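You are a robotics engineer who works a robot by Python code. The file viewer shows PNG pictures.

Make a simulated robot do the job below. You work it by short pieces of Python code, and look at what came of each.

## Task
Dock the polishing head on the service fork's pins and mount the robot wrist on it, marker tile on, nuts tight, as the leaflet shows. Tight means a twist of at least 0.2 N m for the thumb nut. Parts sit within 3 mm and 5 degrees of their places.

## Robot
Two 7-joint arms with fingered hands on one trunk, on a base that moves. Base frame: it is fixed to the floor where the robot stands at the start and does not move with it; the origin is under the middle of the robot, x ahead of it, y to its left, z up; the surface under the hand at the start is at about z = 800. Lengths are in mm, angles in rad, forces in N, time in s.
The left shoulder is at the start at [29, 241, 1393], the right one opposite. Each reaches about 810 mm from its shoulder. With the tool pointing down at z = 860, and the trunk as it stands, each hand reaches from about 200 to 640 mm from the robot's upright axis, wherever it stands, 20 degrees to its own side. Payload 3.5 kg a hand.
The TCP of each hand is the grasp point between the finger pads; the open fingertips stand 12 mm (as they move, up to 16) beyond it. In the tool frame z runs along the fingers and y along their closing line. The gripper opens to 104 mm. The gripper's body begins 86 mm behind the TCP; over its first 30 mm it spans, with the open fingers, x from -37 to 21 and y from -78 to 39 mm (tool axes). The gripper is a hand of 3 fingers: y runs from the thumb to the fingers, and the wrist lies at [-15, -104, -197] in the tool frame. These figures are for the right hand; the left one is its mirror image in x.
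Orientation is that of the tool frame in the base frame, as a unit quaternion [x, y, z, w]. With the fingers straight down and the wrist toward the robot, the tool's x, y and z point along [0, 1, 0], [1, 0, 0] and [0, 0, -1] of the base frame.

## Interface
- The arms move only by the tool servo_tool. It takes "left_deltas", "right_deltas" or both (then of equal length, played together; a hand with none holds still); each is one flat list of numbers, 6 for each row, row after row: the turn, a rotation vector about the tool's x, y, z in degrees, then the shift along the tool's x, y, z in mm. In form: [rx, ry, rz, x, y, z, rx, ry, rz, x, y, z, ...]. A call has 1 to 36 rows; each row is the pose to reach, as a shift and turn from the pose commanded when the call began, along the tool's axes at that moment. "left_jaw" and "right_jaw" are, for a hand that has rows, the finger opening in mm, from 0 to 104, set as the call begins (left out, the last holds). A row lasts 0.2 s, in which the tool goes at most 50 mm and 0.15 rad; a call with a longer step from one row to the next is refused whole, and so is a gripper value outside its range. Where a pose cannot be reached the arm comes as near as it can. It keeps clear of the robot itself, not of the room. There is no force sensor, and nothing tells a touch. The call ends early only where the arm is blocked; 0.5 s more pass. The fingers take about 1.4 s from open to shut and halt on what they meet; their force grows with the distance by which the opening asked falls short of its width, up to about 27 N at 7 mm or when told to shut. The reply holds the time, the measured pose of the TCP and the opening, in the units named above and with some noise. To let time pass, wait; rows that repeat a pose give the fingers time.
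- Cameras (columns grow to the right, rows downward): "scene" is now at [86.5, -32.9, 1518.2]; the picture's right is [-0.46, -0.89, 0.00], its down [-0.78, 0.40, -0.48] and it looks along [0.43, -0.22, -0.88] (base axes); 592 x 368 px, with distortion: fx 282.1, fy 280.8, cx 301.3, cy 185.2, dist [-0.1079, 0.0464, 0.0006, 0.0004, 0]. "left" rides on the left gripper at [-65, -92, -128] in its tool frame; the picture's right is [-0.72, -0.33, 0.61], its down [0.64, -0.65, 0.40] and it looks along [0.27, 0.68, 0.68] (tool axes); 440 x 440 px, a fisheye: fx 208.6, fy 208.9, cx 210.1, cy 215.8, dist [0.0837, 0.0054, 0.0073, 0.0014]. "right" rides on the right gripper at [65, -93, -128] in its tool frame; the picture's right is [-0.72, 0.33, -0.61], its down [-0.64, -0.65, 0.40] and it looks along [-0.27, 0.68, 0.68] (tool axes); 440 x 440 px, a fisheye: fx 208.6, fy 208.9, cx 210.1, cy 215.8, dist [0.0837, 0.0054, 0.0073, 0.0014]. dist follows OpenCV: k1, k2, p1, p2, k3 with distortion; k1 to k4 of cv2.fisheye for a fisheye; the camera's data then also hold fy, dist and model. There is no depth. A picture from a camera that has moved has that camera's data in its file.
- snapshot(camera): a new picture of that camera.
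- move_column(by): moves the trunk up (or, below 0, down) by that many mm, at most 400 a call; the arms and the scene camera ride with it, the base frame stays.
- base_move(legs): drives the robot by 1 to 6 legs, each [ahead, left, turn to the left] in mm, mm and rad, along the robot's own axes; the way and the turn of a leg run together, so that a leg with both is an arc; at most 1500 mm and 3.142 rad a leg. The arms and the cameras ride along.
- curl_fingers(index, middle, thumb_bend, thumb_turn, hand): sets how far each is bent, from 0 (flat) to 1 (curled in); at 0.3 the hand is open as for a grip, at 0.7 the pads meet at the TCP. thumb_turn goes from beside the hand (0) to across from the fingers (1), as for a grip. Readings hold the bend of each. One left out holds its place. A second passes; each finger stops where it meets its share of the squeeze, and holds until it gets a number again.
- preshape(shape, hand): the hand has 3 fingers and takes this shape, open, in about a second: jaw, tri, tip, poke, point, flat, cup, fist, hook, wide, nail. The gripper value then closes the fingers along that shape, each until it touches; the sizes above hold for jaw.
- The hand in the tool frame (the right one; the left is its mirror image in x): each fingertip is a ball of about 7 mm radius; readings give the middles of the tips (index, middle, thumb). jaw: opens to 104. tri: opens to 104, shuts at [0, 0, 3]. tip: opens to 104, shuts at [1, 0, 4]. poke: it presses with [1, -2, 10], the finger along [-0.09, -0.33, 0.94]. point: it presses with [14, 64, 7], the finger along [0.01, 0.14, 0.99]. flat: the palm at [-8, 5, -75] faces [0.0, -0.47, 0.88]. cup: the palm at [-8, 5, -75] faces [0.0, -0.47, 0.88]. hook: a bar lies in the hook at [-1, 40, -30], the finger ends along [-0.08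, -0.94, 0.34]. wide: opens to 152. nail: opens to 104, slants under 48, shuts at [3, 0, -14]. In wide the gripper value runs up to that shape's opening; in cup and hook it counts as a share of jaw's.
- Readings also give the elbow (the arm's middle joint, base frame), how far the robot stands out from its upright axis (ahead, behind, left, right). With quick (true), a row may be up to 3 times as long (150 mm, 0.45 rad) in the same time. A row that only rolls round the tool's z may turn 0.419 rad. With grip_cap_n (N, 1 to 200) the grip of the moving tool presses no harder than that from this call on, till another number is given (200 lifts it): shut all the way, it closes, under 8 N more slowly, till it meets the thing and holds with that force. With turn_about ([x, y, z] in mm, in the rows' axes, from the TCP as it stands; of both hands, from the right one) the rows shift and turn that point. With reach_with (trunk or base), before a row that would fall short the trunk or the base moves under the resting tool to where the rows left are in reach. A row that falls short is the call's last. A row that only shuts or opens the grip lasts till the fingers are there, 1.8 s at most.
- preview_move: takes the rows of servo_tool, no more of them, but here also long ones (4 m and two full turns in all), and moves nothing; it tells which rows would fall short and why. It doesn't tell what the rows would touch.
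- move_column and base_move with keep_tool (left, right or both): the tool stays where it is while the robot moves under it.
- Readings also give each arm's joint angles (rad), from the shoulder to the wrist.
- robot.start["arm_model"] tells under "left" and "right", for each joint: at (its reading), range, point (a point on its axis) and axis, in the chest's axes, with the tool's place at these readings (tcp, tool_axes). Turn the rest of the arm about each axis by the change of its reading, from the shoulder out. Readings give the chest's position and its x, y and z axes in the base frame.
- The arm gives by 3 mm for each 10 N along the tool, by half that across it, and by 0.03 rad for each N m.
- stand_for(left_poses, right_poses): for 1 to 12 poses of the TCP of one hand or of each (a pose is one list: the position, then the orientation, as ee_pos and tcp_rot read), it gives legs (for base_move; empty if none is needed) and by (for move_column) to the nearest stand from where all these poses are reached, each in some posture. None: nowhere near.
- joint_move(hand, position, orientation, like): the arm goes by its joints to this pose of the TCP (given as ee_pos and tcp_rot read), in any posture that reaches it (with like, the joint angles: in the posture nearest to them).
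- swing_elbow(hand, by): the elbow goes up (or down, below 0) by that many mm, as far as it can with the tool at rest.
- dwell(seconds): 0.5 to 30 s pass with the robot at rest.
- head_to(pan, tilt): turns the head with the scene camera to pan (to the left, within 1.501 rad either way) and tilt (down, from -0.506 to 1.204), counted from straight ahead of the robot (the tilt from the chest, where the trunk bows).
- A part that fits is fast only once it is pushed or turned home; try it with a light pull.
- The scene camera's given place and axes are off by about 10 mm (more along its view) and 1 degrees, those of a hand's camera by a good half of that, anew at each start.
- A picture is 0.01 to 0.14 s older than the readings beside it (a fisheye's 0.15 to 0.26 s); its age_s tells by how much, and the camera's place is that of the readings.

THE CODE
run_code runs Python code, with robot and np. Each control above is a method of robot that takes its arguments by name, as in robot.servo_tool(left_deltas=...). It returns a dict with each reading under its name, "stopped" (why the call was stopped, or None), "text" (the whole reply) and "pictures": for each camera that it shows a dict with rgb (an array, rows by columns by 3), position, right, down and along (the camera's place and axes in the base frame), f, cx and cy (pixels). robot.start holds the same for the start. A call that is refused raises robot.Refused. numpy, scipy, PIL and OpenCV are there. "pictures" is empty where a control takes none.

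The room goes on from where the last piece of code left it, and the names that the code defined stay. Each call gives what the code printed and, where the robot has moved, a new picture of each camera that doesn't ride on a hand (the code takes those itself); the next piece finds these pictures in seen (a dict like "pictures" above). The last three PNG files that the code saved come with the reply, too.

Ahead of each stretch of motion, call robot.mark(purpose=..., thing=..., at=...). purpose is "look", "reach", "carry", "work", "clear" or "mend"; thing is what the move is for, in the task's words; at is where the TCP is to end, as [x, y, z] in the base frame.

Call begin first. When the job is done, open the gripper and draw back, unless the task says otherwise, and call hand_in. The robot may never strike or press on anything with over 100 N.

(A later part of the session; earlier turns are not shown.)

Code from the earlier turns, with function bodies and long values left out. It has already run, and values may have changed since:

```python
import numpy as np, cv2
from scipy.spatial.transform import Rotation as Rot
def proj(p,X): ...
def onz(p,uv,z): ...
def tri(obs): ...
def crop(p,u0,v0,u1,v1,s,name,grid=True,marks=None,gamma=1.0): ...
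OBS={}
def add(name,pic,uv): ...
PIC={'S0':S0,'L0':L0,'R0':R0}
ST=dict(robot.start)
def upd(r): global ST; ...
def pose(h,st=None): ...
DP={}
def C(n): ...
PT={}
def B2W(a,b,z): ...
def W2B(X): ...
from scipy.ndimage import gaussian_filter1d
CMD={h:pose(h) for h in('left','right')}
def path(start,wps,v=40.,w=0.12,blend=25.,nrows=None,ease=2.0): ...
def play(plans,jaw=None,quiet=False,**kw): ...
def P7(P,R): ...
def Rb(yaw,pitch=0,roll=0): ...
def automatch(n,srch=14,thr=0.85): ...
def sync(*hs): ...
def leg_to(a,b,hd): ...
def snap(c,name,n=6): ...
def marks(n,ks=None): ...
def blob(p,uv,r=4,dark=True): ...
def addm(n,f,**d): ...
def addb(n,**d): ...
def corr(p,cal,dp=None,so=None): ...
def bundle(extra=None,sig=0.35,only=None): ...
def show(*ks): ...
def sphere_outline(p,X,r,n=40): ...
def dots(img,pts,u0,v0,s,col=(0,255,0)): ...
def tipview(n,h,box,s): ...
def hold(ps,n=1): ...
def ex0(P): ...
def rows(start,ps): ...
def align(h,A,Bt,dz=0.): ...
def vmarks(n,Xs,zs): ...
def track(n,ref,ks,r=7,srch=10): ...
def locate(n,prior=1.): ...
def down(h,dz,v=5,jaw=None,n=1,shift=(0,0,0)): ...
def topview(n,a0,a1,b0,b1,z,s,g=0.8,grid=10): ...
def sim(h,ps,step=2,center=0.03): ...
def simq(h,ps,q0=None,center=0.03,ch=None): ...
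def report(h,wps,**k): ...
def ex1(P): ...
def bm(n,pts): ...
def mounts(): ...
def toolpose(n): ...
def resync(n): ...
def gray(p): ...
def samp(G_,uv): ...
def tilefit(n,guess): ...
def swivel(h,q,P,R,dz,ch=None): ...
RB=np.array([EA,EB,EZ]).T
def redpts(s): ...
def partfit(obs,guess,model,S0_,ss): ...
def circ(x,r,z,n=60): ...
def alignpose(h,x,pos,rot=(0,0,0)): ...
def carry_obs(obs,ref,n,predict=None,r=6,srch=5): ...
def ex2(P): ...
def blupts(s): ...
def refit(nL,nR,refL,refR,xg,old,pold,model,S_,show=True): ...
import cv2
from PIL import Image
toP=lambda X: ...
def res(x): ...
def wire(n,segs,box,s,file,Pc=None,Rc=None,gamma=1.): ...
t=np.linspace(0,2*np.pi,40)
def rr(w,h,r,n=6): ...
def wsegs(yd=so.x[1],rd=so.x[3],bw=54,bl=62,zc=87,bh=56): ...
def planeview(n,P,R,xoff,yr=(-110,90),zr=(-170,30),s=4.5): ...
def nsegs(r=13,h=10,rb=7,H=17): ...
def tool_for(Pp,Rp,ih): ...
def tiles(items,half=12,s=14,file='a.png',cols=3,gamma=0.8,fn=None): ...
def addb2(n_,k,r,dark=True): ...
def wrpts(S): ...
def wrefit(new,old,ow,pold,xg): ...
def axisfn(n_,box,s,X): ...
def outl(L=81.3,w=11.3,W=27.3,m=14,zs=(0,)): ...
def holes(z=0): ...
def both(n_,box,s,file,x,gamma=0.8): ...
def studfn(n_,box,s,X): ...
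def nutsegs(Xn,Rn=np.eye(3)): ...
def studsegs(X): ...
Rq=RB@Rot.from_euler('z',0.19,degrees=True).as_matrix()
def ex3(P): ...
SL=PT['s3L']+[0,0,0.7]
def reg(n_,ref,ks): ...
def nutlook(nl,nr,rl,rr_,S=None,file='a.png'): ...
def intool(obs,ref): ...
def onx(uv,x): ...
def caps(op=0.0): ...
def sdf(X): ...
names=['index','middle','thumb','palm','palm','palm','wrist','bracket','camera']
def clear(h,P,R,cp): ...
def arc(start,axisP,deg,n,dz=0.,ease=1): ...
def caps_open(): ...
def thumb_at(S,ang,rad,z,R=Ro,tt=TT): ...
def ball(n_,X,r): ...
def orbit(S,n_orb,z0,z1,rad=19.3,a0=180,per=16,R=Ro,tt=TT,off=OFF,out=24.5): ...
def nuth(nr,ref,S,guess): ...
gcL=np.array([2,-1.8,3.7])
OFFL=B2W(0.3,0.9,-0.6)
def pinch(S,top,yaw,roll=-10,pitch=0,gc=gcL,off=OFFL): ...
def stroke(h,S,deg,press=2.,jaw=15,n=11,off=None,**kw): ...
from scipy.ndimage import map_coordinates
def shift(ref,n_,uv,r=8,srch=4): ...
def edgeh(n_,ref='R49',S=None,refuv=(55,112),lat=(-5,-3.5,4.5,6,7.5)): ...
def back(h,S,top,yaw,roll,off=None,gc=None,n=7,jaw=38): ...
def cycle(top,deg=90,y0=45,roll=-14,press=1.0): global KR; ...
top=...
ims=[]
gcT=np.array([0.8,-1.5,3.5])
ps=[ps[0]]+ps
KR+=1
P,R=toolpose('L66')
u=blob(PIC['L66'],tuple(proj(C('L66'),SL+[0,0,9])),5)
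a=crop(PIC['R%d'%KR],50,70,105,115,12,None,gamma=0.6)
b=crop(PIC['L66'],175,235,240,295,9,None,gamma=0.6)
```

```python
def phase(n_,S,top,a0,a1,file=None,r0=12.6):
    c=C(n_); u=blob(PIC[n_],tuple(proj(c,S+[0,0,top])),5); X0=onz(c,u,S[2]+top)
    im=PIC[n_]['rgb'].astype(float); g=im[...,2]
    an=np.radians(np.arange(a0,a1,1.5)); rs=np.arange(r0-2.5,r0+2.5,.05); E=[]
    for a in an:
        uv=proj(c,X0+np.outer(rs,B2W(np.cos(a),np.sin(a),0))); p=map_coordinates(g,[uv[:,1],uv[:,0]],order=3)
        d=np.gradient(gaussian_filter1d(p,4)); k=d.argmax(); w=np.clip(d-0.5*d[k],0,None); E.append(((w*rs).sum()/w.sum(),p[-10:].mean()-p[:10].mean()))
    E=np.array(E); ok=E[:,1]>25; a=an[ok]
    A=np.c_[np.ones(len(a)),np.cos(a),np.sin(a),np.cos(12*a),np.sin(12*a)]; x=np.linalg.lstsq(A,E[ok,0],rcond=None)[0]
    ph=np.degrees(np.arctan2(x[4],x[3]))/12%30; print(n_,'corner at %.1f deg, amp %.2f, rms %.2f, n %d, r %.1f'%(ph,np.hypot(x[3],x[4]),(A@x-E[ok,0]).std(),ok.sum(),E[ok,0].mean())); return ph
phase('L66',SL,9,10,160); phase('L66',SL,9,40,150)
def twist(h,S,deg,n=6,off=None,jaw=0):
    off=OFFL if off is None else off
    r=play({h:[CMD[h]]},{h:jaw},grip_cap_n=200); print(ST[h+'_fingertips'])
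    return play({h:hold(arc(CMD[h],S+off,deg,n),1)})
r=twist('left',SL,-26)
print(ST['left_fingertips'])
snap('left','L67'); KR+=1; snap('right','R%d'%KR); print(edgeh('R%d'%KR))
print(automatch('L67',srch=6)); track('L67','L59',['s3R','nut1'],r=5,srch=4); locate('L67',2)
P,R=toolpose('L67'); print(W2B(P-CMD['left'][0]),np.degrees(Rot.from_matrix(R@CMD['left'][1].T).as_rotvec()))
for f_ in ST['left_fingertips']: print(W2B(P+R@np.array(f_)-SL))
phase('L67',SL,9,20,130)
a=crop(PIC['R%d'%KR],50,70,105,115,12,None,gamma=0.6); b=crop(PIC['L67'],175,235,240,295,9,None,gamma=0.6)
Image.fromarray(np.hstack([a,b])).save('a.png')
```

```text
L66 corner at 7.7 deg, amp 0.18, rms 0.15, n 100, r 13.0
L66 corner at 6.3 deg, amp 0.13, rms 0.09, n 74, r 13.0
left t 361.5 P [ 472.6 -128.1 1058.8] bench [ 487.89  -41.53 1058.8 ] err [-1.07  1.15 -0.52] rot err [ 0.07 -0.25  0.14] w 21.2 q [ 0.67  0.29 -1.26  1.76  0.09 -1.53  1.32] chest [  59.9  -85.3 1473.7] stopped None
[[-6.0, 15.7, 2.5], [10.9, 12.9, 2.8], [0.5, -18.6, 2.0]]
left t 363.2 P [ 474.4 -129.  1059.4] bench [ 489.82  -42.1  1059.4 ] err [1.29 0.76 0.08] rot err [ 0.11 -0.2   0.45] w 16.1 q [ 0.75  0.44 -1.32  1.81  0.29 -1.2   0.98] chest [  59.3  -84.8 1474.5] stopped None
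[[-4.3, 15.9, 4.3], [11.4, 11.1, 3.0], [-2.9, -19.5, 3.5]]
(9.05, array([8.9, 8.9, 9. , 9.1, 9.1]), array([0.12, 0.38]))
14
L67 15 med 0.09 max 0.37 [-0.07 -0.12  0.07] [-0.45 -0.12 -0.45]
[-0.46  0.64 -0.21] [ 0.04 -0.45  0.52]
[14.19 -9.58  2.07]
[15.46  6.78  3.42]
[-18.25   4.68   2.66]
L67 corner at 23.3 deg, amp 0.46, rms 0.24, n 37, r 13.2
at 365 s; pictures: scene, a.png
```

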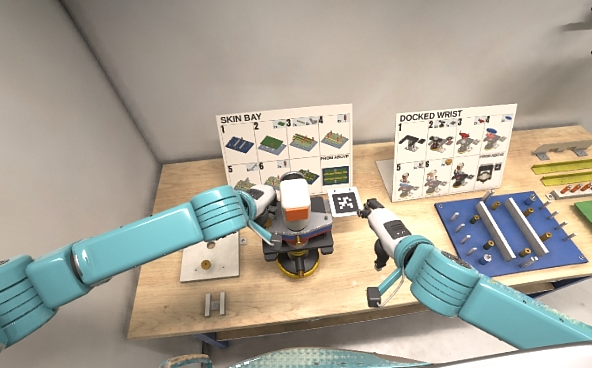

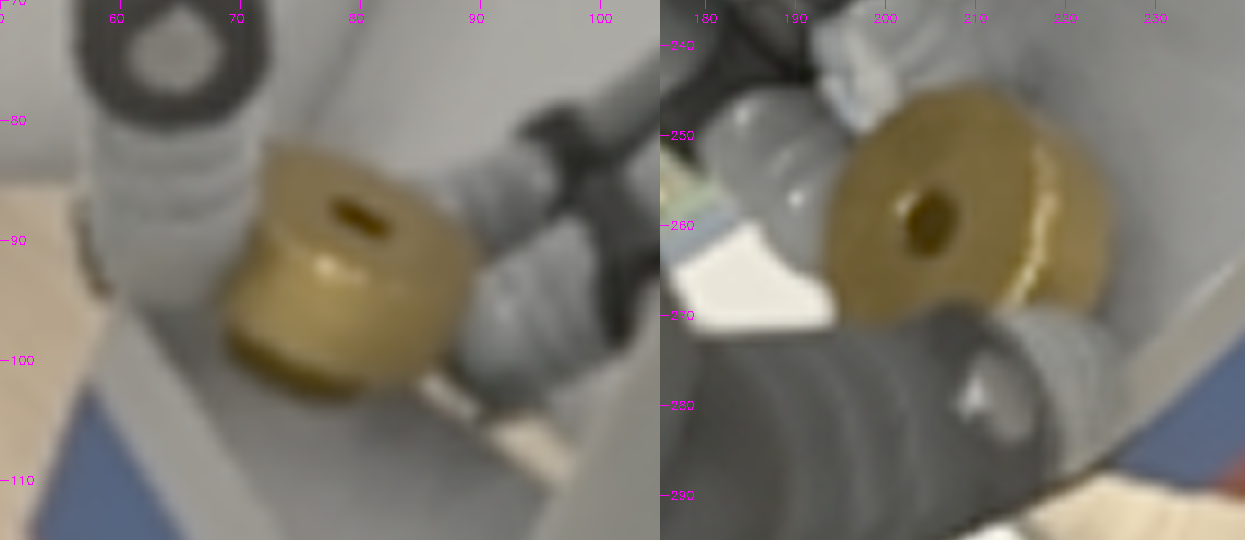

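```python
r=play({'left':[CMD['left']]},{'left':40})
snap('left','L68'); automatch('L68',srch=6); track('L68','L67',['s3R','nut1'],r=5,srch=4); locate('L68',2)
P2,R2=toolpose('L68'); print('spring back',W2B(P2-P),np.degrees(Rot.from_matrix(R2@R.T).as_rotvec()),ST['left_fingertips'])
phase('L68',SL,9,10,160); phase('L68',SL,9,40,140)
def polyfit_view(n_,ph,top=9,S=None,s=10,half=26):
    S=SL if S is None else S
    c=C(n_); u=blob(PIC[n_],tuple(proj(c,S+[0,0,top])),5); X0=onz(c,u,S[2]+top); a=np.radians(ph+np.arange(12)*30)
    mk=proj(c,X0+np.array([B2W(13.2*np.cos(x),13.2*np.sin(x),0) for x in a])); u0,v0=np.round(u).astype(int)-half
    return crop(PIC[n_],u0,v0,u0+2*half,v0+2*half,s,None,marks=mk,gamma=0.6)
Image.fromarray(np.hstack([polyfit_view('L66',7),polyfit_view('L68',23)])).save('a.png')
```

```text
left t 368.4 P [ 473.1 -129.2 1059.7] bench [ 488.58  -42.53 1059.7 ] err [-0.01  0.56  0.38] rot err [ 0.01 -0.26  0.2 ] w 40.2 q [ 0.76  0.43 -1.32  1.8   0.29 -1.2   0.98] chest [  59.6  -86.  1474.4] stopped None
L68 14 med 0.09 max 0.35 [-0.06 -0.1   0.05] [-0.25  0.18 -0.07]
spring back [-0.15 -1.64 -0.28] [-0.09  0.05 -0.17] [[-6.4, 26.7, 3.7], [11.1, 28.4, 4.0], [0.3, -28.7, 2.9]]
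L68 corner at 23.6 deg, amp 0.27, rms 0.24, n 95, r 13.0
L68 corner at 20.5 deg, amp 0.24, rms 0.11, n 67, r 12.9
at 369 s; pictures: scene, a.png
```

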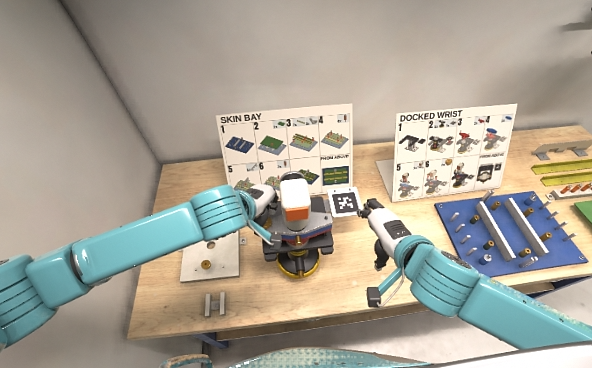

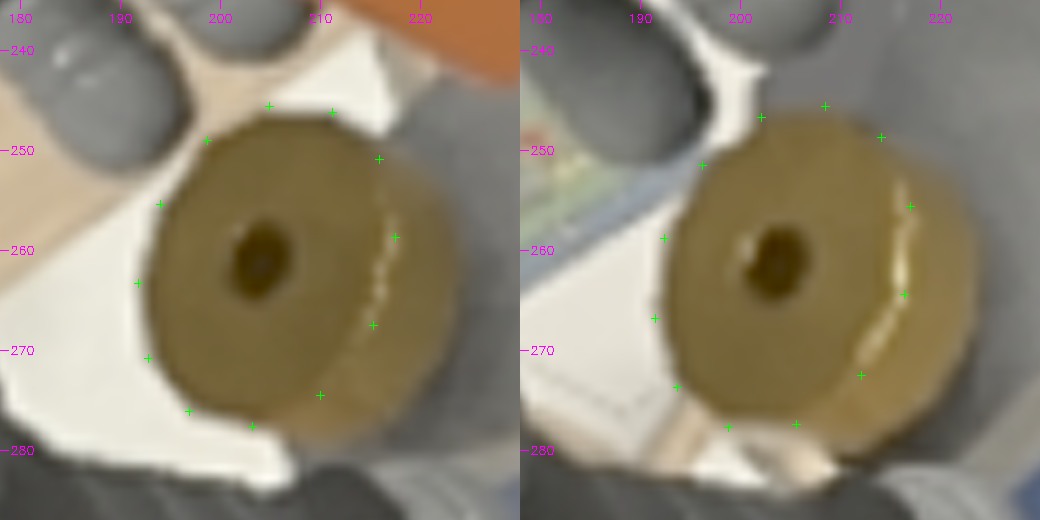

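```python
KL=68
def tighten(y0=18,deg=40,top=8.8):
    global KL,KR
    ps=back('left',SL,top,y0,0,gc=gcT,n=6)[1:]
    r=play({'left':ps},quiet=True)
    r=twist('left',SL,-deg,n=7); print(ST['left_fingertips'])
    KL+=1; n1='L%d'%KL; snap('left',n1); automatch(n1,srch=6); track(n1,'L67',['s3R','nut1'],r=5,srch=4); locate(n1,2); P,R=toolpose(n1)
    KR+=1; snap('right','R%d'%KR)
    for f_ in ST['left_fingertips']: q=W2B(P+R@np.array(f_)-SL); print(q.round(1),'ang %.0f'%np.degrees(np.arctan2(q[1],q[0])),end=' | ')
    r=play({'left':[CMD['left']]},{'left':40})
    KL+=1; n2='L%d'%KL; snap('left',n2); automatch(n2,srch=6); track(n2,'L67',['s3R','nut1'],r=5,srch=4); locate(n2,2); P2,R2=toolpose(n2)
    print('spring back',W2B(P2-P),np.degrees(Rot.from_matrix(R2@R.T).as_rotvec()))
    phase(n2,SL,9,10,160); ph=phase(n2,SL,9,40,140)
    Image.fromarray(np.hstack([crop(PIC['R%d'%KR],52,70,104,115,10,None,gamma=0.6),crop(PIC[n1],178,238,230,283,10,None,gamma=0.6),polyfit_view(n2,ph)[:450]])).save('a.png')
tighten()
```

```text
left t 374.4 P [ 473.6 -128.5 1060.5] bench [ 488.94  -41.75 1060.5 ] err [-0.26  0.38  0.98] rot err [-0.09  0.08  0.33] w 17.7 q [ 0.65  0.19 -1.22  1.69  0.02 -1.69  1.48] chest [  59.7  -85.9 1474.7] stopped None
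[[-4.8, 15.1, 3.6], [10.7, 12.4, 4.8], [0.7, -21.3, 2.9]]
left t 376.6 P [ 471.4 -133.2 1059.7] bench [ 487.62  -46.77 1059.7 ] err [-1.71 -3.44  0.18] rot err [-0.19 -0.37 -0.06] w 12.6 q [ 0.74  0.43 -1.31  1.81  0.29 -1.2   0.97] chest [  58.1  -86.4 1475.5] stopped None
[[-8.4, 10.8, 2.8], [13.9, 13.2, 4.8], [-2.3, -17.0, 2.1]]
L69 13 med 0.12 max 0.35 [-0.08 -0.13  0.09] [-0.44  0.03 -0.27]
[  5.5 -17.7   3.9] ang -73 | [16.2  2.   1.9] ang 7 | [-17.9  -1.6   4.4] ang -175 | left t 380.5 P [ 474.  -129.1 1060. ] bench [ 489.44  -42.27 1060.  ] err [0.89 0.66 0.48] rot err [-0.03 -0.41 -0.06] w 38.6 q [ 0.74  0.44 -1.31  1.8   0.29 -1.2   0.96] chest [  60.3  -84.5 1473.8] stopped None
L70 14 med 0.09 max 0.43 [-0.18 -0.07  0.11] [-1.49  0.26  0.67]
spring back [ 2.54  5.12 -0.5 ] [0.2  0.01 0.26]
L70 corner at 20.9 deg, amp 0.05, rms 0.32, n 93, r 13.0
L70 corner at 13.4 deg, amp 0.11, rms 0.13, n 67, r 12.9
at 381 s; pictures: scene, a.png
```

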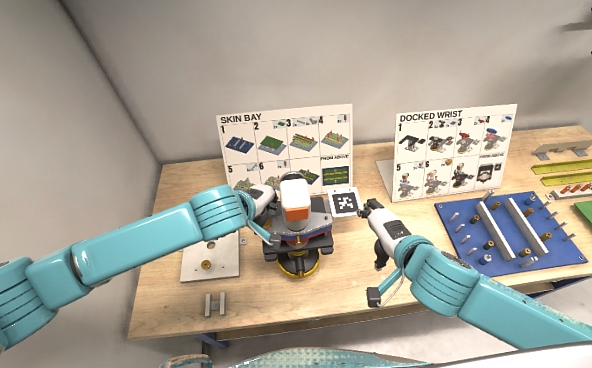

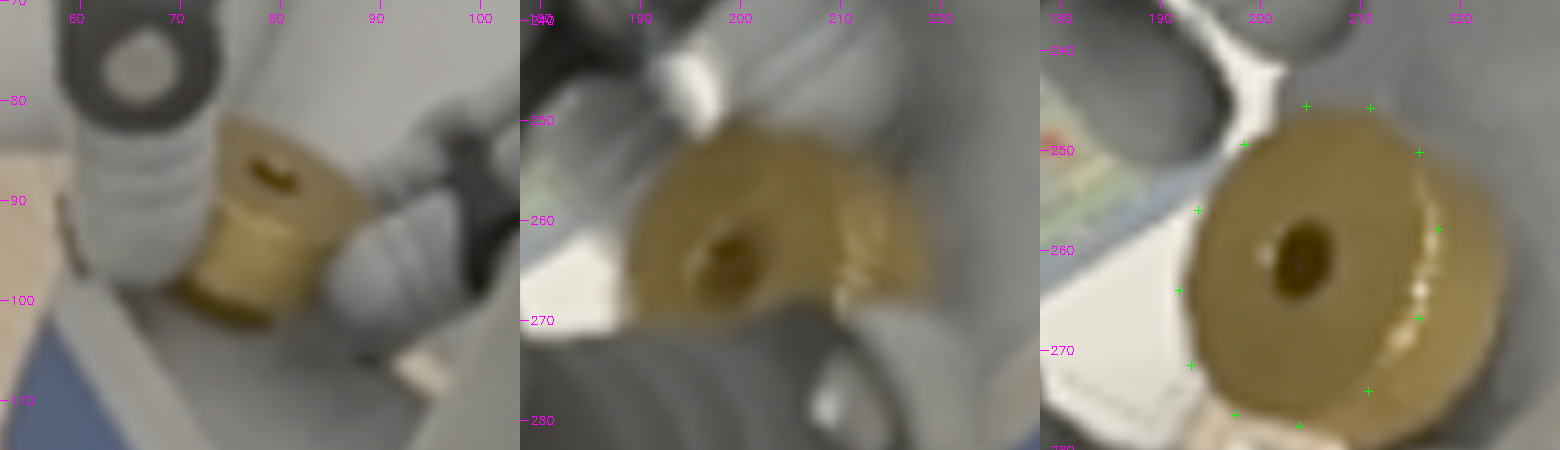

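```python
snap('right','R75',16); KR=75; automatch('R75',srch=6); track('R75','R54',['s3R'],r=5,srch=4); locate('R75',2); print(edgeh('R75'))
def rect(n_,S,ref=None,s=22,xr=(-22,22),zr=(-20,20),gamma=0.6):
    # view on the upright plane through the stud, square to the line of sight
    c=C(n_); v=S-c['position']; el=np.arcsin(-v[2]/np.linalg.norm(v)); v[2]=0; v/=np.linalg.norm(v); e1=np.cross(v,[0,0,1])
    xs=np.arange(xr[0],xr[1],1/s); zs=np.arange(zr[1],zr[0],-1/s); Xg,Zg=np.meshgrid(xs,zs)
    uv=proj(c,S+Xg[...,None]*e1+Zg[...,None]*np.array([0,0,1.])).astype(np.float32)
    im=cv2.remap(np.ascontiguousarray(PIC[n_]['rgb']),uv[...,0],uv[...,1],cv2.INTER_CUBIC); im=(255*(im/255.)**gamma).astype(np.uint8)
    for z in range(zr[0]+2,zr[1],2):
        y=int((zr[1]-z)*s); cv2.line(im,(0,y),(14,y),(255,0,255),1); cv2.line(im,(im.shape[1]//2-4,y),(im.shape[1]//2+4,y),(0,255,0),1); cv2.putText(im,str(z),(16,y+4),0,0.4,(255,0,255),1)
    for x in range(xr[0]+2,xr[1],4): cv2.putText(im,str(x),(int((x-xr[0])*s)-6,12),0,0.4,(255,0,255),1)
    print(n_,'elev',np.degrees(el).round(1),'tan',np.tan(el).round(3)); return im
Image.fromarray(np.hstack([rect(n_,SL,s=13,xr=(-20,20),zr=(-20,22)) for n_ in('R42','R49','R75')])).save('a.png')
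Image.fromarray(np.hstack([rect('R43',SL+B2W(-0.4,-2.2,0),s=13,xr=(-20,20),zr=(-8,34))])).save('b.png')
```

```text
R75 15 med 0.10 max 0.40 [0.02 0.01 0.01] [ 0.27 -1.52 -0.23]
(8.95, array([9. , 8.8, 8.8, 8.9, 9. ]), array([0.  , 0.25]))
R42 elev 24.7 tan 0.459
R49 elev 24.8 tan 0.461
R75 elev 24.6 tan 0.458
R43 elev 24.8 tan 0.462
at 385 s; pictures: a.png, b.png
```

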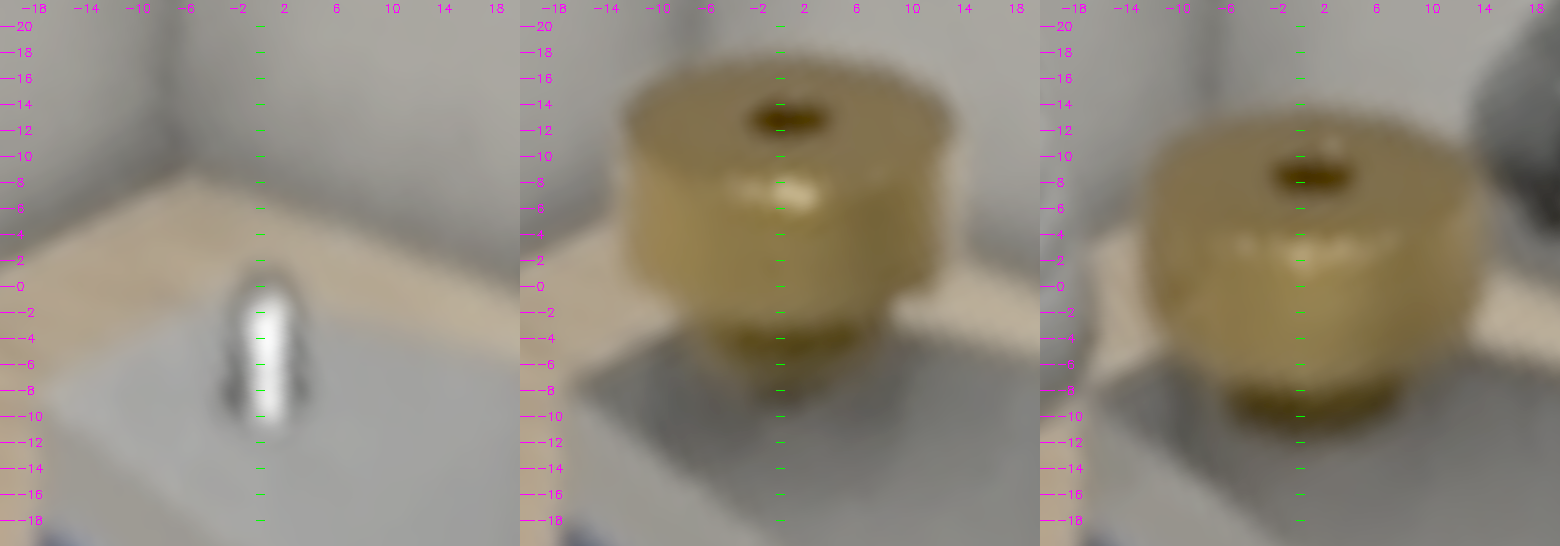

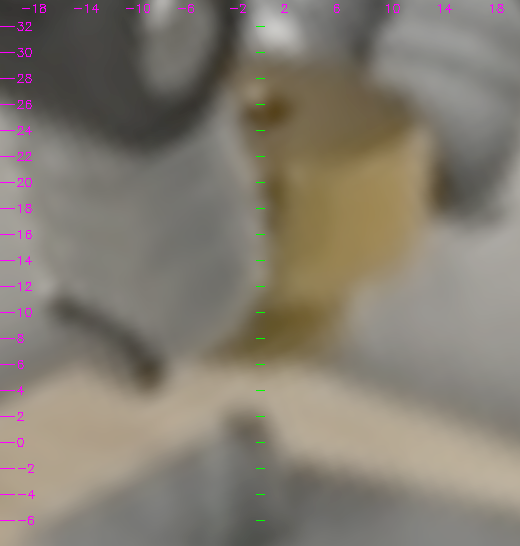

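```python
obs=[(C(n_),blob(PIC[n_],tuple(proj(C(n_),SL+[0,0,9])),5)) for n_ in('L66','L68','L70')]+[(C('R75'),blob(PIC['R75'],tuple(proj(C('R75'),SL+[0,0,8.6])),3.5))]
X,e=tri(obs); print(W2B(X-SL),e); PT['nL']=SL+[0,0,9.0]; OBS['nL']=[(n_,blob(PIC[n_],tuple(proj(C(n_),SL+[0,0,9])),5)) for n_ in('L66','L68','L70')]
LOG=[]
def rec(h,tag,n=1):
    global KL,KR
    if h=='left': KL+=1; nm='L%d'%KL
    else: KR+=1; nm='R%d'%KR
    snap(h,nm,n); LOG.append((tag,nm,CMD[h],pose(h),ST[h+'_fingertips'],ST[h+'_bend'],ST['time_s']))
def analyse(log,S=None,key='nL',ref='L67',ks=('s3R','nut1')):
    S=SL if S is None else S
    for tag,nm,cm,rd,ft,bd,tm in log:
        automatch(nm,srch=6); track(nm,ref,list(ks),r=5,srch=4)
        try:
            u=blob(PIC[nm],tuple(proj(C(nm),PT[key])),6); u=blob(PIC[nm],u,5); OBS[key]=[o for o in OBS[key] if o[0]!=nm]; add(key,nm,u)
        except Exception as e: pass
        import io,contextlib
        with contextlib.redirect_stdout(io.StringIO()): locate(nm,3)
        P,R=toolpose(nm); an=[np.degrees(np.arctan2(*W2B(P+R@np.array(f_)-S)[1::-1])) for f_ in ft]
        print('%-6s'%tag,nm,'shift',(cm[1].T@(P-cm[0])).round(1),'rot cam',np.degrees(Rot.from_matrix(R@cm[1].T).as_rotvec()).round(2),'read z %.2f'%np.degrees(Rot.from_matrix(rd[1]@cm[1].T).as_rotvec())[2],'tips x',[f_[0] for f_ in ft],'y',[f_[1] for f_ in ft],'ang',np.round(an),bd[3])
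r=play({'left':hold(back('left',SL,8.8,3,0,gc=gcT,n=4)[1:],1)},quiet=True); rec('left','open',3)
r=play({'left':[CMD['left']]},{'left':0},quiet=True); rec('left','shut')
for i in range(3):
    r=play({'left':arc(CMD['left'],SL+OFFL,-8,2)},quiet=True); rec('left','-%d'%(8*i+8))
rec('left','later',2)
r=play({'left':[CMD['left']]},{'left':40},quiet=True); rec('left','free',4)
analyse(LOG)
for n_ in(LOG[0][1],LOG[-1][1]): phase(n_,SL,9,40,140)
Image.fromarray(np.hstack([crop(PIC[l[1]],180,238,230,285,6,None,gamma=0.6) for l in(LOG[0],LOG[1],LOG[3],LOG[4],LOG[6])])).save('a.png')
```

```text
[-0.26 -0.38  7.99] [[0.8, 0.6], [-0.9, -0.6], [-0.6, -0.7], [-0.8, 0.1]]
open   L71 shift [-0.3  0.2 -0.3] rot cam [-0.06 -0.02  0.04] read z 0.08 tips x [-6.6, 10.7, 0.1] y [27.1, 27.1, -27.2] ang [ -10.   23. -177.] 1.0
shut   L72 shift [-0.1  1.5 -0.5] rot cam [-0.07 -0.04  0.01] read z 0.08 tips x [-5.8, 11.2, 0.8] y [15.6, 13.8, -20.8] ang [ -14.   36. -180.] 1.0
-8     L73 shift [0.3 1.2 0.2] rot cam [-0.13  0.11  0.09] read z 0.03 tips x [-5.5, 10.4, -1.1] y [14.6, 12.2, -19.0] ang [-21.  31. 177.] 1.0
-16    L74 shift [-1.3  0.8 -0.9] rot cam [-0.14 -0.06  0.35] read z -0.05 tips x [-1.0, 10.9, -1.1] y [15.7, 12.9, -19.0] ang [-20.  20. 175.] 1.0
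-24    L75 shift [-6.4  0.6 -0.5] rot cam [-0.68  0.13  0.02] read z -0.29 tips x [-1.5, 11.7, 0.7] y [11.7, 14.0, -17.3] ang [-50.  -3. 179.] 1.0
later  L76 shift [-8.2  0.9 -0.5] rot cam [-0.56  0.1  -0.34] read z -0.29 tips x [-1.5, 11.7, 0.7] y [11.7, 14.0, -17.3] ang [ -55.   -9. -175.] 1.0
free   L77 shift [-0.1  1.2 -0.4] rot cam [-0.11 -0.01  0.15] read z 0.12 tips x [-6.4, 11.4, 0.3] y [27.8, 27.0, -28.5] ang [-33.   0. 158.] 1.0
L71 corner at 10.0 deg, amp 0.09, rms 0.10, n 67, r 12.9
L77 corner at 10.0 deg, amp 0.03, rms 0.13, n 67, r 13.1
at 397 s; pictures: scene, a.png
```

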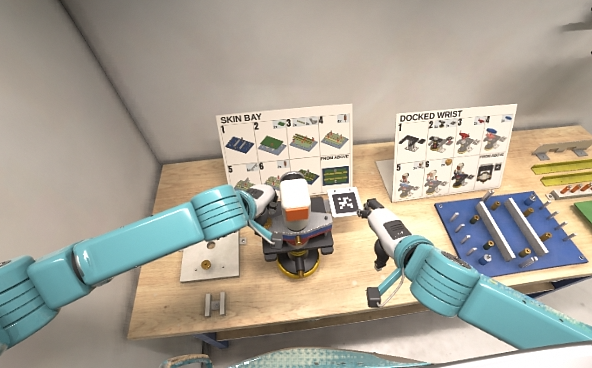

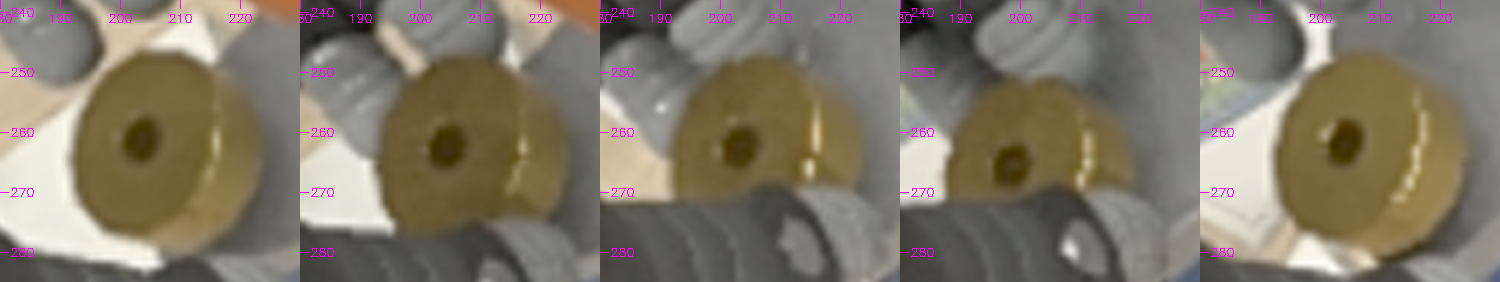

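```python
snap('right','R76',12); KR=76; snap('left','L78',8); KL=78
HOME=CMD['left']
def flick(h,S,start,deg=33,n=2,xs=2.0,off=None):
    off=OFFL if off is None else off
    play({h:[CMD[h]]},{h:0},quiet=True,grip_cap_n=200)
    ps=arc(CMD[h],S+off,-deg,n,ease=0.3); ps=[(P+R[:,0]*xs*(i+1)/n,R) for i,(P,R) in enumerate(ps)]
    play({h:ps},quick=True,quiet=True); rec(h,'flick')
    play({h:[CMD[h]]},{h:40},quiet=True); rec(h,'free',4)
LOG=[]
r=play({'left':back('left',SL,8.8,12,0,gc=gcT,n=5)[1:]},quiet=True)
flick('left',SL,None)
KR+=1; snap('right','R%d'%KR,12)
analyse(LOG)
for l in LOG: print(W2B(l[3][0]-l[2][0]))
phase('L78',SL,9,40,140); phase(LOG[-1][1],SL,9,40,140)
a=np.hstack([rect(n_,SL,s=13,xr=(-20,20),zr=(-16,18)) for n_ in('R76','R%d'%KR)])
b=np.hstack([crop(PIC[n_],180,238,232,285,10,None,gamma=0.6) for n_ in('L78',LOG[-1][1])])
Image.fromarray(np.vstack([a,b])).save('a.png')
```

```text
flick  L79 shift [-1.2  0.7 -0.8] rot cam [-0.21 -0.04  0.28] read z -0.03 tips x [-2.1, 12.3, -6.6] y [16.4, 9.9, -17.8] ang [-24.  27. 179.] 0.98
free   L80 shift [-0.7  0.4 -1.5] rot cam [-0.17 -0.07  0.01] read z -0.03 tips x [-6.3, 11.2, -0.8] y [26.8, 27.4, -28.2] ang [-31.   2. 158.] 1.0
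[ 0.18 -0.84  1.28]
[-0.03 -0.78 -0.02]
L78 corner at 1.2 deg, amp 0.02, rms 0.12, n 67, r 13.1
L80 corner at 13.1 deg, amp 0.10, rms 0.22, n 67, r 13.0
R76 elev 24.7 tan 0.46
R77 elev 24.7 tan 0.46
at 410 s; pictures: scene, a.png
```

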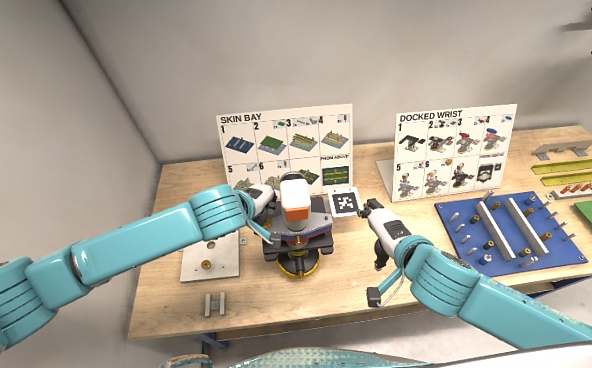

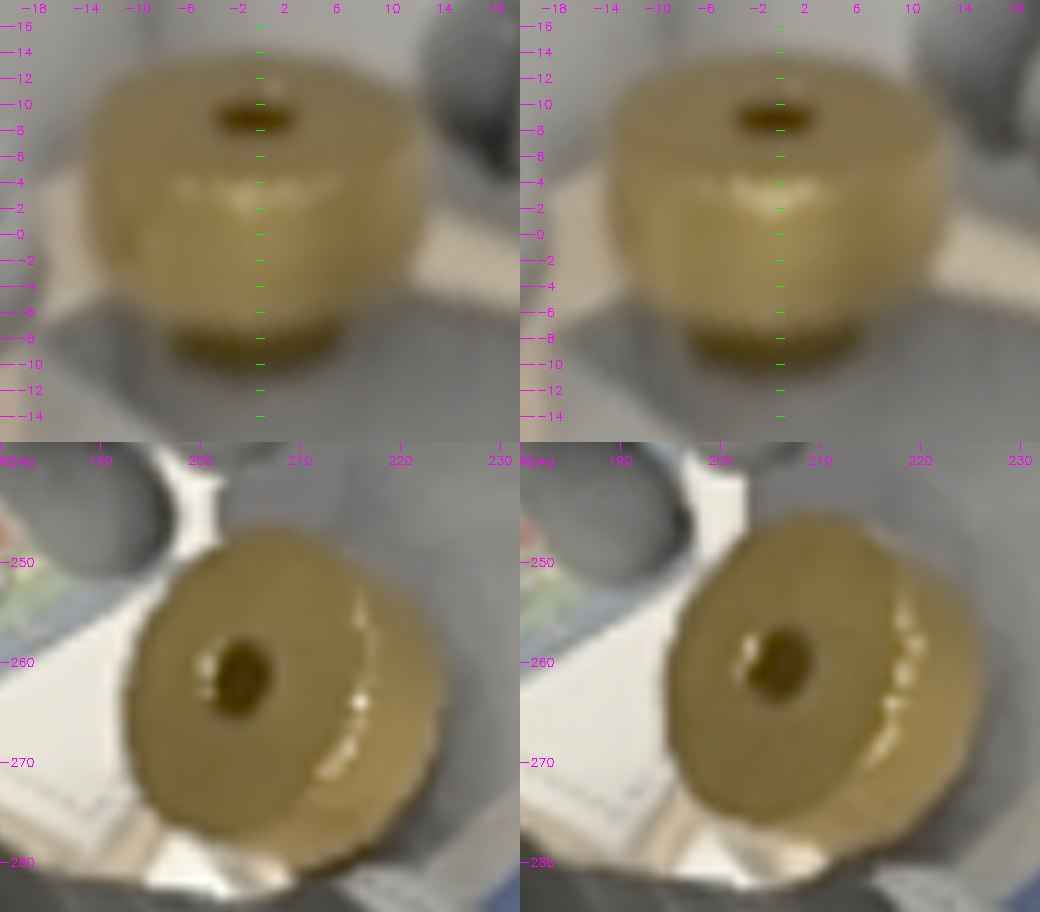

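```python
gc2=np.array([-3.5,-1.0,3.5])
LOG=[]
r=play({'left':back('left',SL,9.3,10,0,gc=gc2,n=5)[1:]},quiet=True)
r=upd(robot.curl_fingers(index=0.8,thumb_bend=0.8,hand='left')); print(r['left_fingertips'],r['left_bend'],r['left_gripper_width'],r['stopped']); rec('left','shut')
ps=arc(CMD['left'],SL+OFFL,-32,3,ease=0.5); ps=[(P+R[:,0]*1.0*(i+1)/3,R) for i,(P,R) in enumerate(ps)]
play({'left':ps},quick=True,quiet=True); rec('left','twist')
play({'left':[CMD['left']]},{'left':40},quiet=True); rec('left','free',4)
KR+=1; snap('right','R%d'%KR,12)
analyse(LOG)
for l in LOG: print(W2B(l[3][0]-l[2][0]))
a=np.hstack([rect(n_,SL,s=13,xr=(-20,20),zr=(-16,18)) for n_ in('R77','R%d'%KR)])
b=np.hstack([crop(PIC[n_],183,238,235,285,10,None,gamma=0.6) for n_ in(LOG[1][1],LOG[-1][1])])
Image.fromarray(np.vstack([a,b])).save('a.png')
```

```text
[[-8.4, 18.6, 3.5], [11.2, 27.4, 4.2], [-0.9, -14.6, 3.4]] [0.61, 0.55, 0.65, 1.0] 20.1 None
shut   L81 shift [ 0.5 -2.3  0.1] rot cam [-0.1   0.29 -0.  ] read z -0.02 tips x [-8.4, 11.2, -0.9] y [18.6, 27.4, -14.6] ang [ -1.  41. 176.] 1.0
twist  L82 shift [-3.9 -3.2  0.3] rot cam [0.04 0.28 0.48] read z 0.04 tips x [-10.2, 11.2, -4.1] y [18.5, 27.4, -14.4] ang [-50.   5. 167.] 1.0
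free   L83 shift [-1.7 -0.6 -0.5] rot cam [0.13 0.21 0.15] read z -0.06 tips x [-10.1, 12.0, -4.9] y [19.8, 27.2, -17.7] ang [-39.   8. 162.] 0.99
[-3.1  -0.17 -1.72]
[-4.4  -1.6  -0.82]
[-1.08 -1.4   0.68]
R77 elev 24.7 tan 0.46
R78 elev 24.7 tan 0.46
at 419 s; pictures: scene, a.png
```

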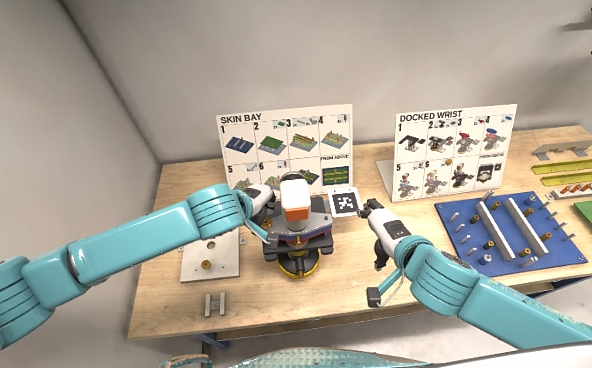

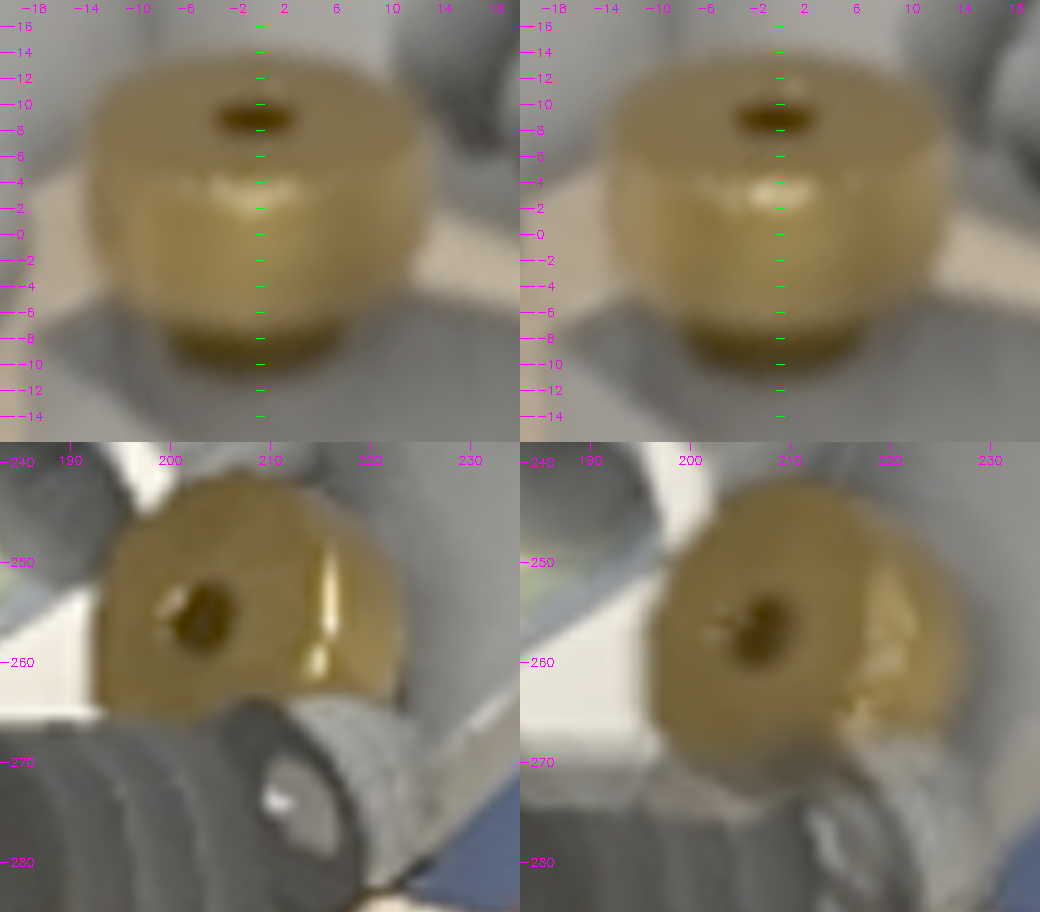

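```python
r=upd(robot.snapshot(camera='left')) if False else None
def hardtwist(h,S,y0,deg,xs,gc,top,off,curl,n=3,look=True):
    global LOG
    play({h:back(h,S,top,y0,0,gc=gc,off=off,n=5)[1:]},{h:40},quiet=True)
    r=upd(robot.curl_fingers(hand=h,**curl)); rec(h,'shut')
    ps=arc(CMD[h],S+off,-deg,n,ease=0.5); ps=[(P+R[:,0]*xs*(i+1)/n,R) for i,(P,R) in enumerate(ps)]
    play({h:ps},quick=True,quiet=True); rec(h,'twist'); print('chest',ST['chest position'])
    # ease the side push while the fingers open
    P,R=CMD[h]; play({h:[(P-R[:,0]*xs*0.5,R)]+[(P-R[:,0]*xs,R)]*4},{h:42},quiet=True); rec(h,'free',3); print('chest',ST['chest position'])
LOG=[]
hardtwist('left',SL,8,30,10,np.array([-4.3,-0.5,3.5]),9.3,OFFL,dict(index=0.78,thumb_bend=0.78))
KR+=1; snap('right','R%d'%KR,12)
analyse(LOG)
for l in LOG: print((l[2][1].T@(l[3][0]-l[2][0])).round(1))
a=np.hstack([rect(n_,SL,s=13,xr=(-20,20),zr=(-16,18)) for n_ in('R78','R%d'%KR)])
b=np.hstack([crop(PIC[n_],186,235,238,282,10,None,gamma=0.6) for n_ in(LOG[1][1],LOG[-1][1])])
Image.fromarray(np.vstack([a,b])).save('a.png')
```

```text
chest [58.6, -84.5, 1473.6]
chest [59.7, -85.8, 1473.9]
shut   L84 shift [-0.2 -1.8  0.1] rot cam [ 0.01 -0.08 -0.16] read z -0.13 tips x [-8.1, 11.3, 1.1] y [19.4, 27.2, -14.7] ang [ -2.  39. 167.] 1.0
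twist  L85 shift [ 2.   2.9 -0.7] rot cam [ 0.14 -0.15  0.47] read z 0.35 tips x [-6.9, 11.3, 0.7] y [11.9, 27.2, 5.6] ang [12. 21. 41.] 1.0
free   L86 shift [-0.9  1.1 -0.8] rot cam [-0.07  0.1   0.24] read z 0.20 tips x [-5.6, 11.3, -0.3] y [28.0, 28.0, -29.0] ang [-24.   6. 150.] 1.0
[ 0.5 -2.7 -1.1]
[ 2.3  1.7 -0.5]
[-1.5 -0.8 -0.4]
R78 elev 24.7 tan 0.46
R79 elev 24.7 tan 0.46
at 428 s; pictures: scene, a.png
```

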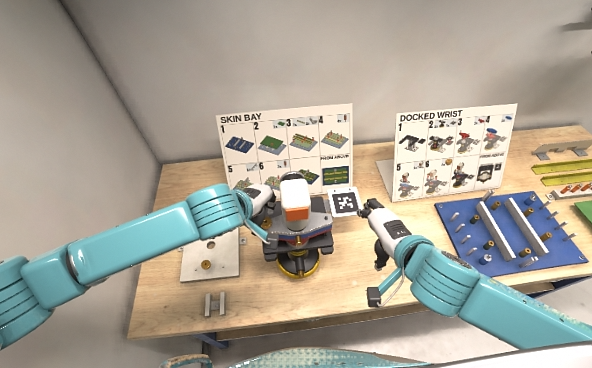

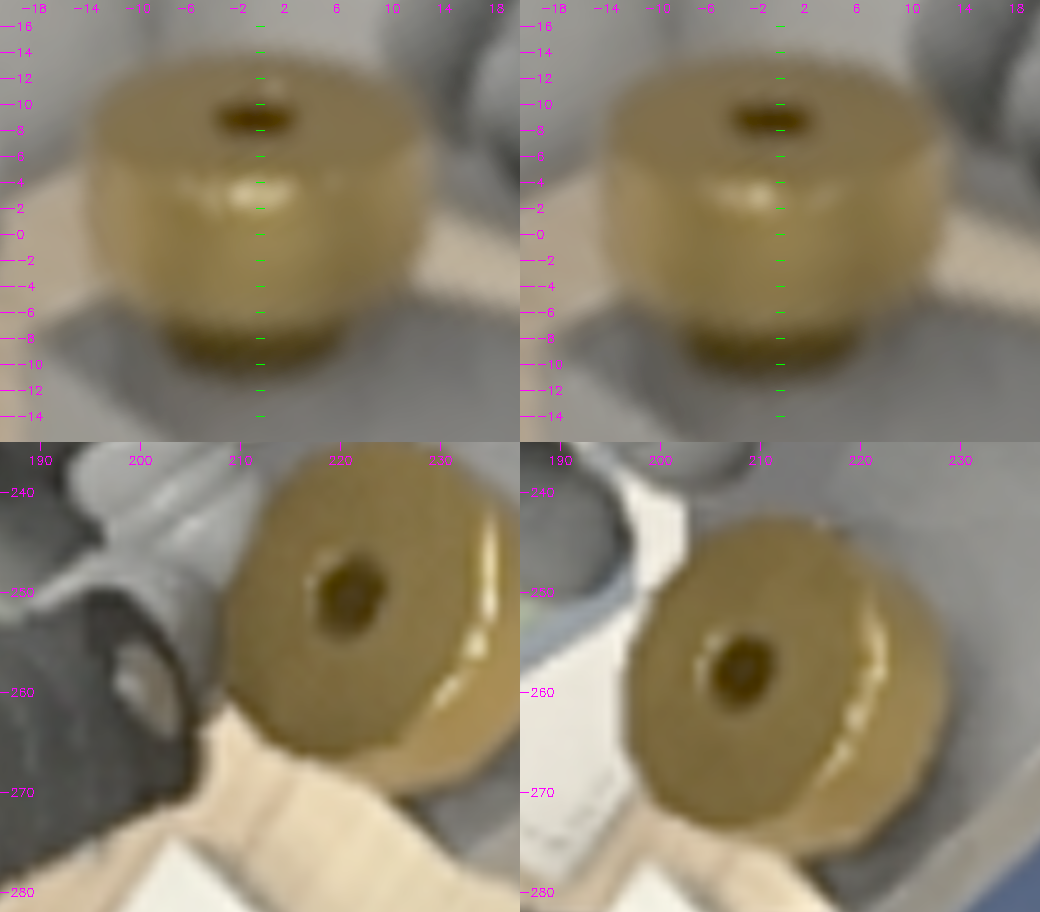

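```python
from scipy.spatial import ConvexHull
def sil_phase(n_,S=None,top=9.0,plot=False):
    S=SL if S is None else S
    c=C(n_); u=blob(PIC[n_],tuple(proj(c,S+[0,0,top])),6); u=blob(PIC[n_],u,5); X0=onz(c,u,S[2]+top)
    im=PIC[n_]['rgb'].astype(float); cen=proj(c,X0-[0,0,5]); an=np.radians(np.arange(0,360,2.)); D=np.c_[np.cos(an),np.sin(an)]
    def model(ph):
        a=np.radians(ph+np.arange(12)*30); ring=np.array([B2W(np.cos(x),np.sin(x),0) for x in a])
        pts=proj(c,X0+np.vstack([ring*12.4,ring*13+[0,0,-.6],ring*13+[0,0,-9.4],ring*12.4+[0,0,-10]]))-cen
        eq=ConvexHull(pts).equations; den=D@eq[:,:2].T; return np.where(den>1e-6,-eq[:,2]/np.maximum(den,1e-6),1e9).min(1)
    M=np.array([model(p) for p in np.arange(0,30,1.)]); m0=M.mean(0); E=np.full(len(an),np.nan); W=np.zeros(len(an))
    for i in range(len(an)):
        rs=m0[i]+np.arange(-3.5,3.5,.05); uv=cen+np.outer(rs,D[i]); p=np.stack([map_coordinates(im[...,k],[uv[:,1],uv[:,0]],order=1) for k in range(3)],1)
        a,b=p[5:25].mean(0),p[-25:-5].mean(0); d=b-a
        if (a[0]-a[2])/a.sum()<0.17 or np.linalg.norm(d)<25: continue
        s=(p-a)@d/(d@d); E[i]=rs[25]+np.clip(1-s[25:-25],-.2,1.2).sum()*.05; W[i]=min(np.linalg.norm(d)/80,1)
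    ok=~np.isnan(E); A=np.c_[np.ones(len(an)),D,np.cos(2*an),np.sin(2*an),np.cos(3*an),np.sin(3*an)]; cost=[]
    w=W*ok*(np.abs(np.nan_to_num(E-m0))<1.5)
    for it in range(4):
        x=np.linalg.lstsq(A*w[:,None],np.nan_to_num(E-m0)*w,rcond=None)[0]; r_=np.nan_to_num(E-m0-A@x); w=W*ok*(np.abs(r_)<0.6)
    for m in M:
        y=np.nan_to_num(E-m); x=np.linalg.lstsq(A*w[:,None],y*w,rcond=None)[0]; cost.append((((y-A@x)*w)**2).sum()/(w**2).sum())
    cost=np.array(cost); z=-(cost*np.exp(1j*np.radians(np.arange(30)*12))).mean()*2
    return round(np.degrees(np.angle(z))/12%30,1),round(abs(z),4),round(np.sqrt(cost.min()),3),int((w>0).sum())
for n_ in['L66','L68','L70','L71','L77','L78','L80','L82','L85','L86']: print(n_,sil_phase(n_))
```

```text
L66 (np.float64(6.4), np.float64(0.0144), np.float64(0.2), 151)
L68 (np.float64(20.1), np.float64(0.0278), np.float64(0.232), 155)
L70 (np.float64(10.5), np.float64(0.0141), np.float64(0.239), 143)
L71 (np.float64(12.4), np.float64(0.0178), np.float64(0.219), 155)
L77 (np.float64(12.5), np.float64(0.0066), np.float64(0.238), 147)
L78 (np.float64(3.4), np.float64(0.0082), np.float64(0.208), 139)
L80 (np.float64(10.2), np.float64(0.0325), np.float64(0.245), 144)
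L82 (np.float64(2.4), np.float64(0.0228), np.float64(0.215), 111)
L85 (np.float64(0.9), np.float64(0.0224), np.float64(0.238), 164)
L86 (np.float64(1.1), np.float64(0.0213), np.float64(0.212), 160)
at 428 s; pictures: none, as the robot has not moved
```

```python
gcH=np.array([-3,-0.5,3.5])
def side(S,yaw,z=4.5,roll=-85,pitch=-6,gc=gcH,off=np.zeros(3)): R=Rb(yaw,pitch,roll); return (S+off+[0,0,z]-R@gc,R)
def about(h,gc,wps,n=None,w=0.14):
    P,R=CMD[h]; ps=path((P+R@gc,R),[(p+r_@gc,r_) for p,r_ in wps],v=20,w=w,blend=25,nrows=n,ease=1.5); return [(c-r_@gc,r_) for c,r_ in ps]
def sdf2(X):
    q=(X-B2W(487.6,-110.8,0))@RB; a,b=np.abs(q[:,0]),np.abs(q[:,1])
    d2=np.maximum.reduce([b-81.5,a-27.5,(a-(11.5+(81.5-b)*16/67.5))*0.973]); dz=np.abs(q[:,2]-1024.5)-19.2
    d=np.c_[d2,dz]; return np.linalg.norm(np.maximum(d,0),axis=1)+np.minimum(d.max(1),0)
def clear2(h,P,R,cp):
    cp=cp.copy()
    if h=='right': cp[:,0]*=-1
    d=sdf2(P+cp[:,:3]@R.T)-cp[:,3]; i=d.argmin(); return round(d[i],1),names[int(cp[i,4])]
tg=side(SL,12,off=B2W(0.3,0.5,0))
mid=side(SL,4,z=8,roll=-35,pitch=-2)
ps=about('left',gcH,[mid,tg]); o=simq('left',ps,center=0); print(len(ps)); print(o[::2].round(2))
print([clear2('left',*p,caps(22))[0] for p in ps],[round(clear('left',*p,caps(22))[0]) for p in ps])
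cm_=np.vstack([caps(0)[caps(0)[:,4]!=1],caps(22)[caps(22)[:,4]==1]])
ps2=arc(tg,SL,-26,4); print([clear2('left',*p,cm_) for p in ps2],[clear('left',*p,cm_) for p in ps2],simq('left',ps2,q0=o[-1,:7],center=0)[-1].round(2))
print(robot.preview_move(left_deltas=rows(CMD['left'],ps+ps2))['text'])
```

```text
14
[[   0.73    0.46   -1.29    1.82    0.31   -1.17    0.99    0.    287.53  276.67 1267.81]
 [   0.64    0.52   -1.2     1.84    0.3    -1.06    1.15    0.    265.17  292.26 1257.24]
 [   0.52    0.55   -1.1     1.86    0.27   -0.94    1.32    0.    238.8   303.48 1245.19]
 [   0.39    0.58   -1.01    1.85    0.24   -0.75    1.47    0.    208.65  311.66 1233.47]
 [   0.27    0.59   -0.92    1.77    0.23   -0.44    1.57    0.01  178.26  315.09 1223.26]
 [   0.17    0.55   -0.85    1.63    0.25   -0.11    1.64    0.01  155.5   304.8  1211.09]
 [   0.13    0.48   -0.84    1.45    0.3     0.21    1.7     0.    146.84  285.88 1200.17]]
[np.float64(13.6), np.float64(15.6), np.float64(17.4), np.float64(18.9), np.float64(19.9), np.float64(18.8), np.float64(17.7), np.float64(16.9), np.float64(16.3), np.float64(15.8), np.float64(15.4), np.float64(15.1), np.float64(14.8), np.float64(14.7)] [16, 23, 31, 37, 40, 42, 43, 43, 42, 41, 40, 39, 38, 38]
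[(np.float64(5.7), 'thumb'), (np.float64(6.0), 'thumb'), (np.float64(6.1), 'thumb'), (np.float64(6.0), 'thumb')] [(np.float64(34.191589098311766), 'thumb'), (np.float64(34.77384470406501), 'index'), (np.float64(32.35325483809886), 'index'), (np.float64(31.195037219730438), 'index')] [   0.65    0.52   -1.46    1.05    0.18    0.7     2.19    0.01  262.99  292.22 1255.52]
every row is in reach
left fingertips at the last pose, as now bent (base frame): [[498.0, -141.0, 1058.0], [497.0, -139.0, 1041.0], [447.0, -116.0, 1058.0]]
at 430 s; pictures: scene
```

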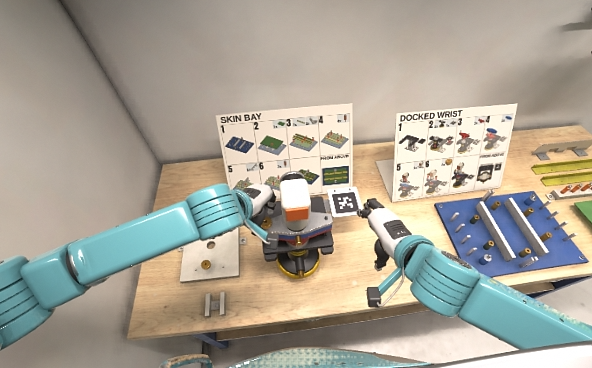

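```python
tg=side(SL,22,off=B2W(0.3,0.5,0)); mid=side(SL,16,z=8,roll=-28,pitch=-2)
ps=about('left',gcH,[mid,tg]); o=simq('left',ps,center=0); print(len(ps),o[:,9].round(),o[-1].round(2))
c1=[clear2('left',*p,caps(22))[0] for p in ps]; c2=[round(clear('left',*p,caps(22))[0]) for p in ps]; print(min(c1),min(c2))
if o[:,9].max()<303 and min(c1)>8 and min(c2)>8:
    robot.mark(purpose='work',thing='thumb nut',at=list(map(float,tg[0])))
    r=play({'left':hold(ps,1)},{'left':68})
    LOG=[]; rec('left','open',6); KR+=1; snap('right','R%d'%KR,6)
    nm=LOG[0][1]; print(automatch(nm,srch=8)); 
    crop(PIC[nm],0,0,440,440,2,'a.png',gamma=0.8,marks=[proj(C(nm),PT['nL']),proj(C(nm),PT['s3R'])]); crop(PIC['R%d'%KR],0,20,150,140,6,'b.png',gamma=0.7)
    print(ST['left_fingertips'],W2B(np.array(ST['left_elbow'])))
```

```text
15 [275. 278. 280. 281. 281. 281. 284. 291. 297. 298. 291. 274. 250. 224. 215.] [  -0.12    0.2    -0.46    1.48   -0.41    0.18    2.12    0.     82.12  215.48 1174.98]
13.8 16
left t 433.8 P [ 471.3 -123.8 1055.2] bench [ 485.84  -37.54 1055.2 ] err [-0.35  1.17  0.6 ] rot err [ 0.07 -0.1   0.  ] w 67.9 q [-0.11  0.21 -0.48  1.48 -0.33  0.18  2.05] chest [  59.   -85.5 1474.6] stopped None
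18
[[-5.6, 41.6, 4.0], [10.5, 41.0, 4.3], [-0.5, -41.7, 2.8]] [  80.7   219.77 1175.6 ]
at 436 s; pictures: scene, a.png, b.png
```

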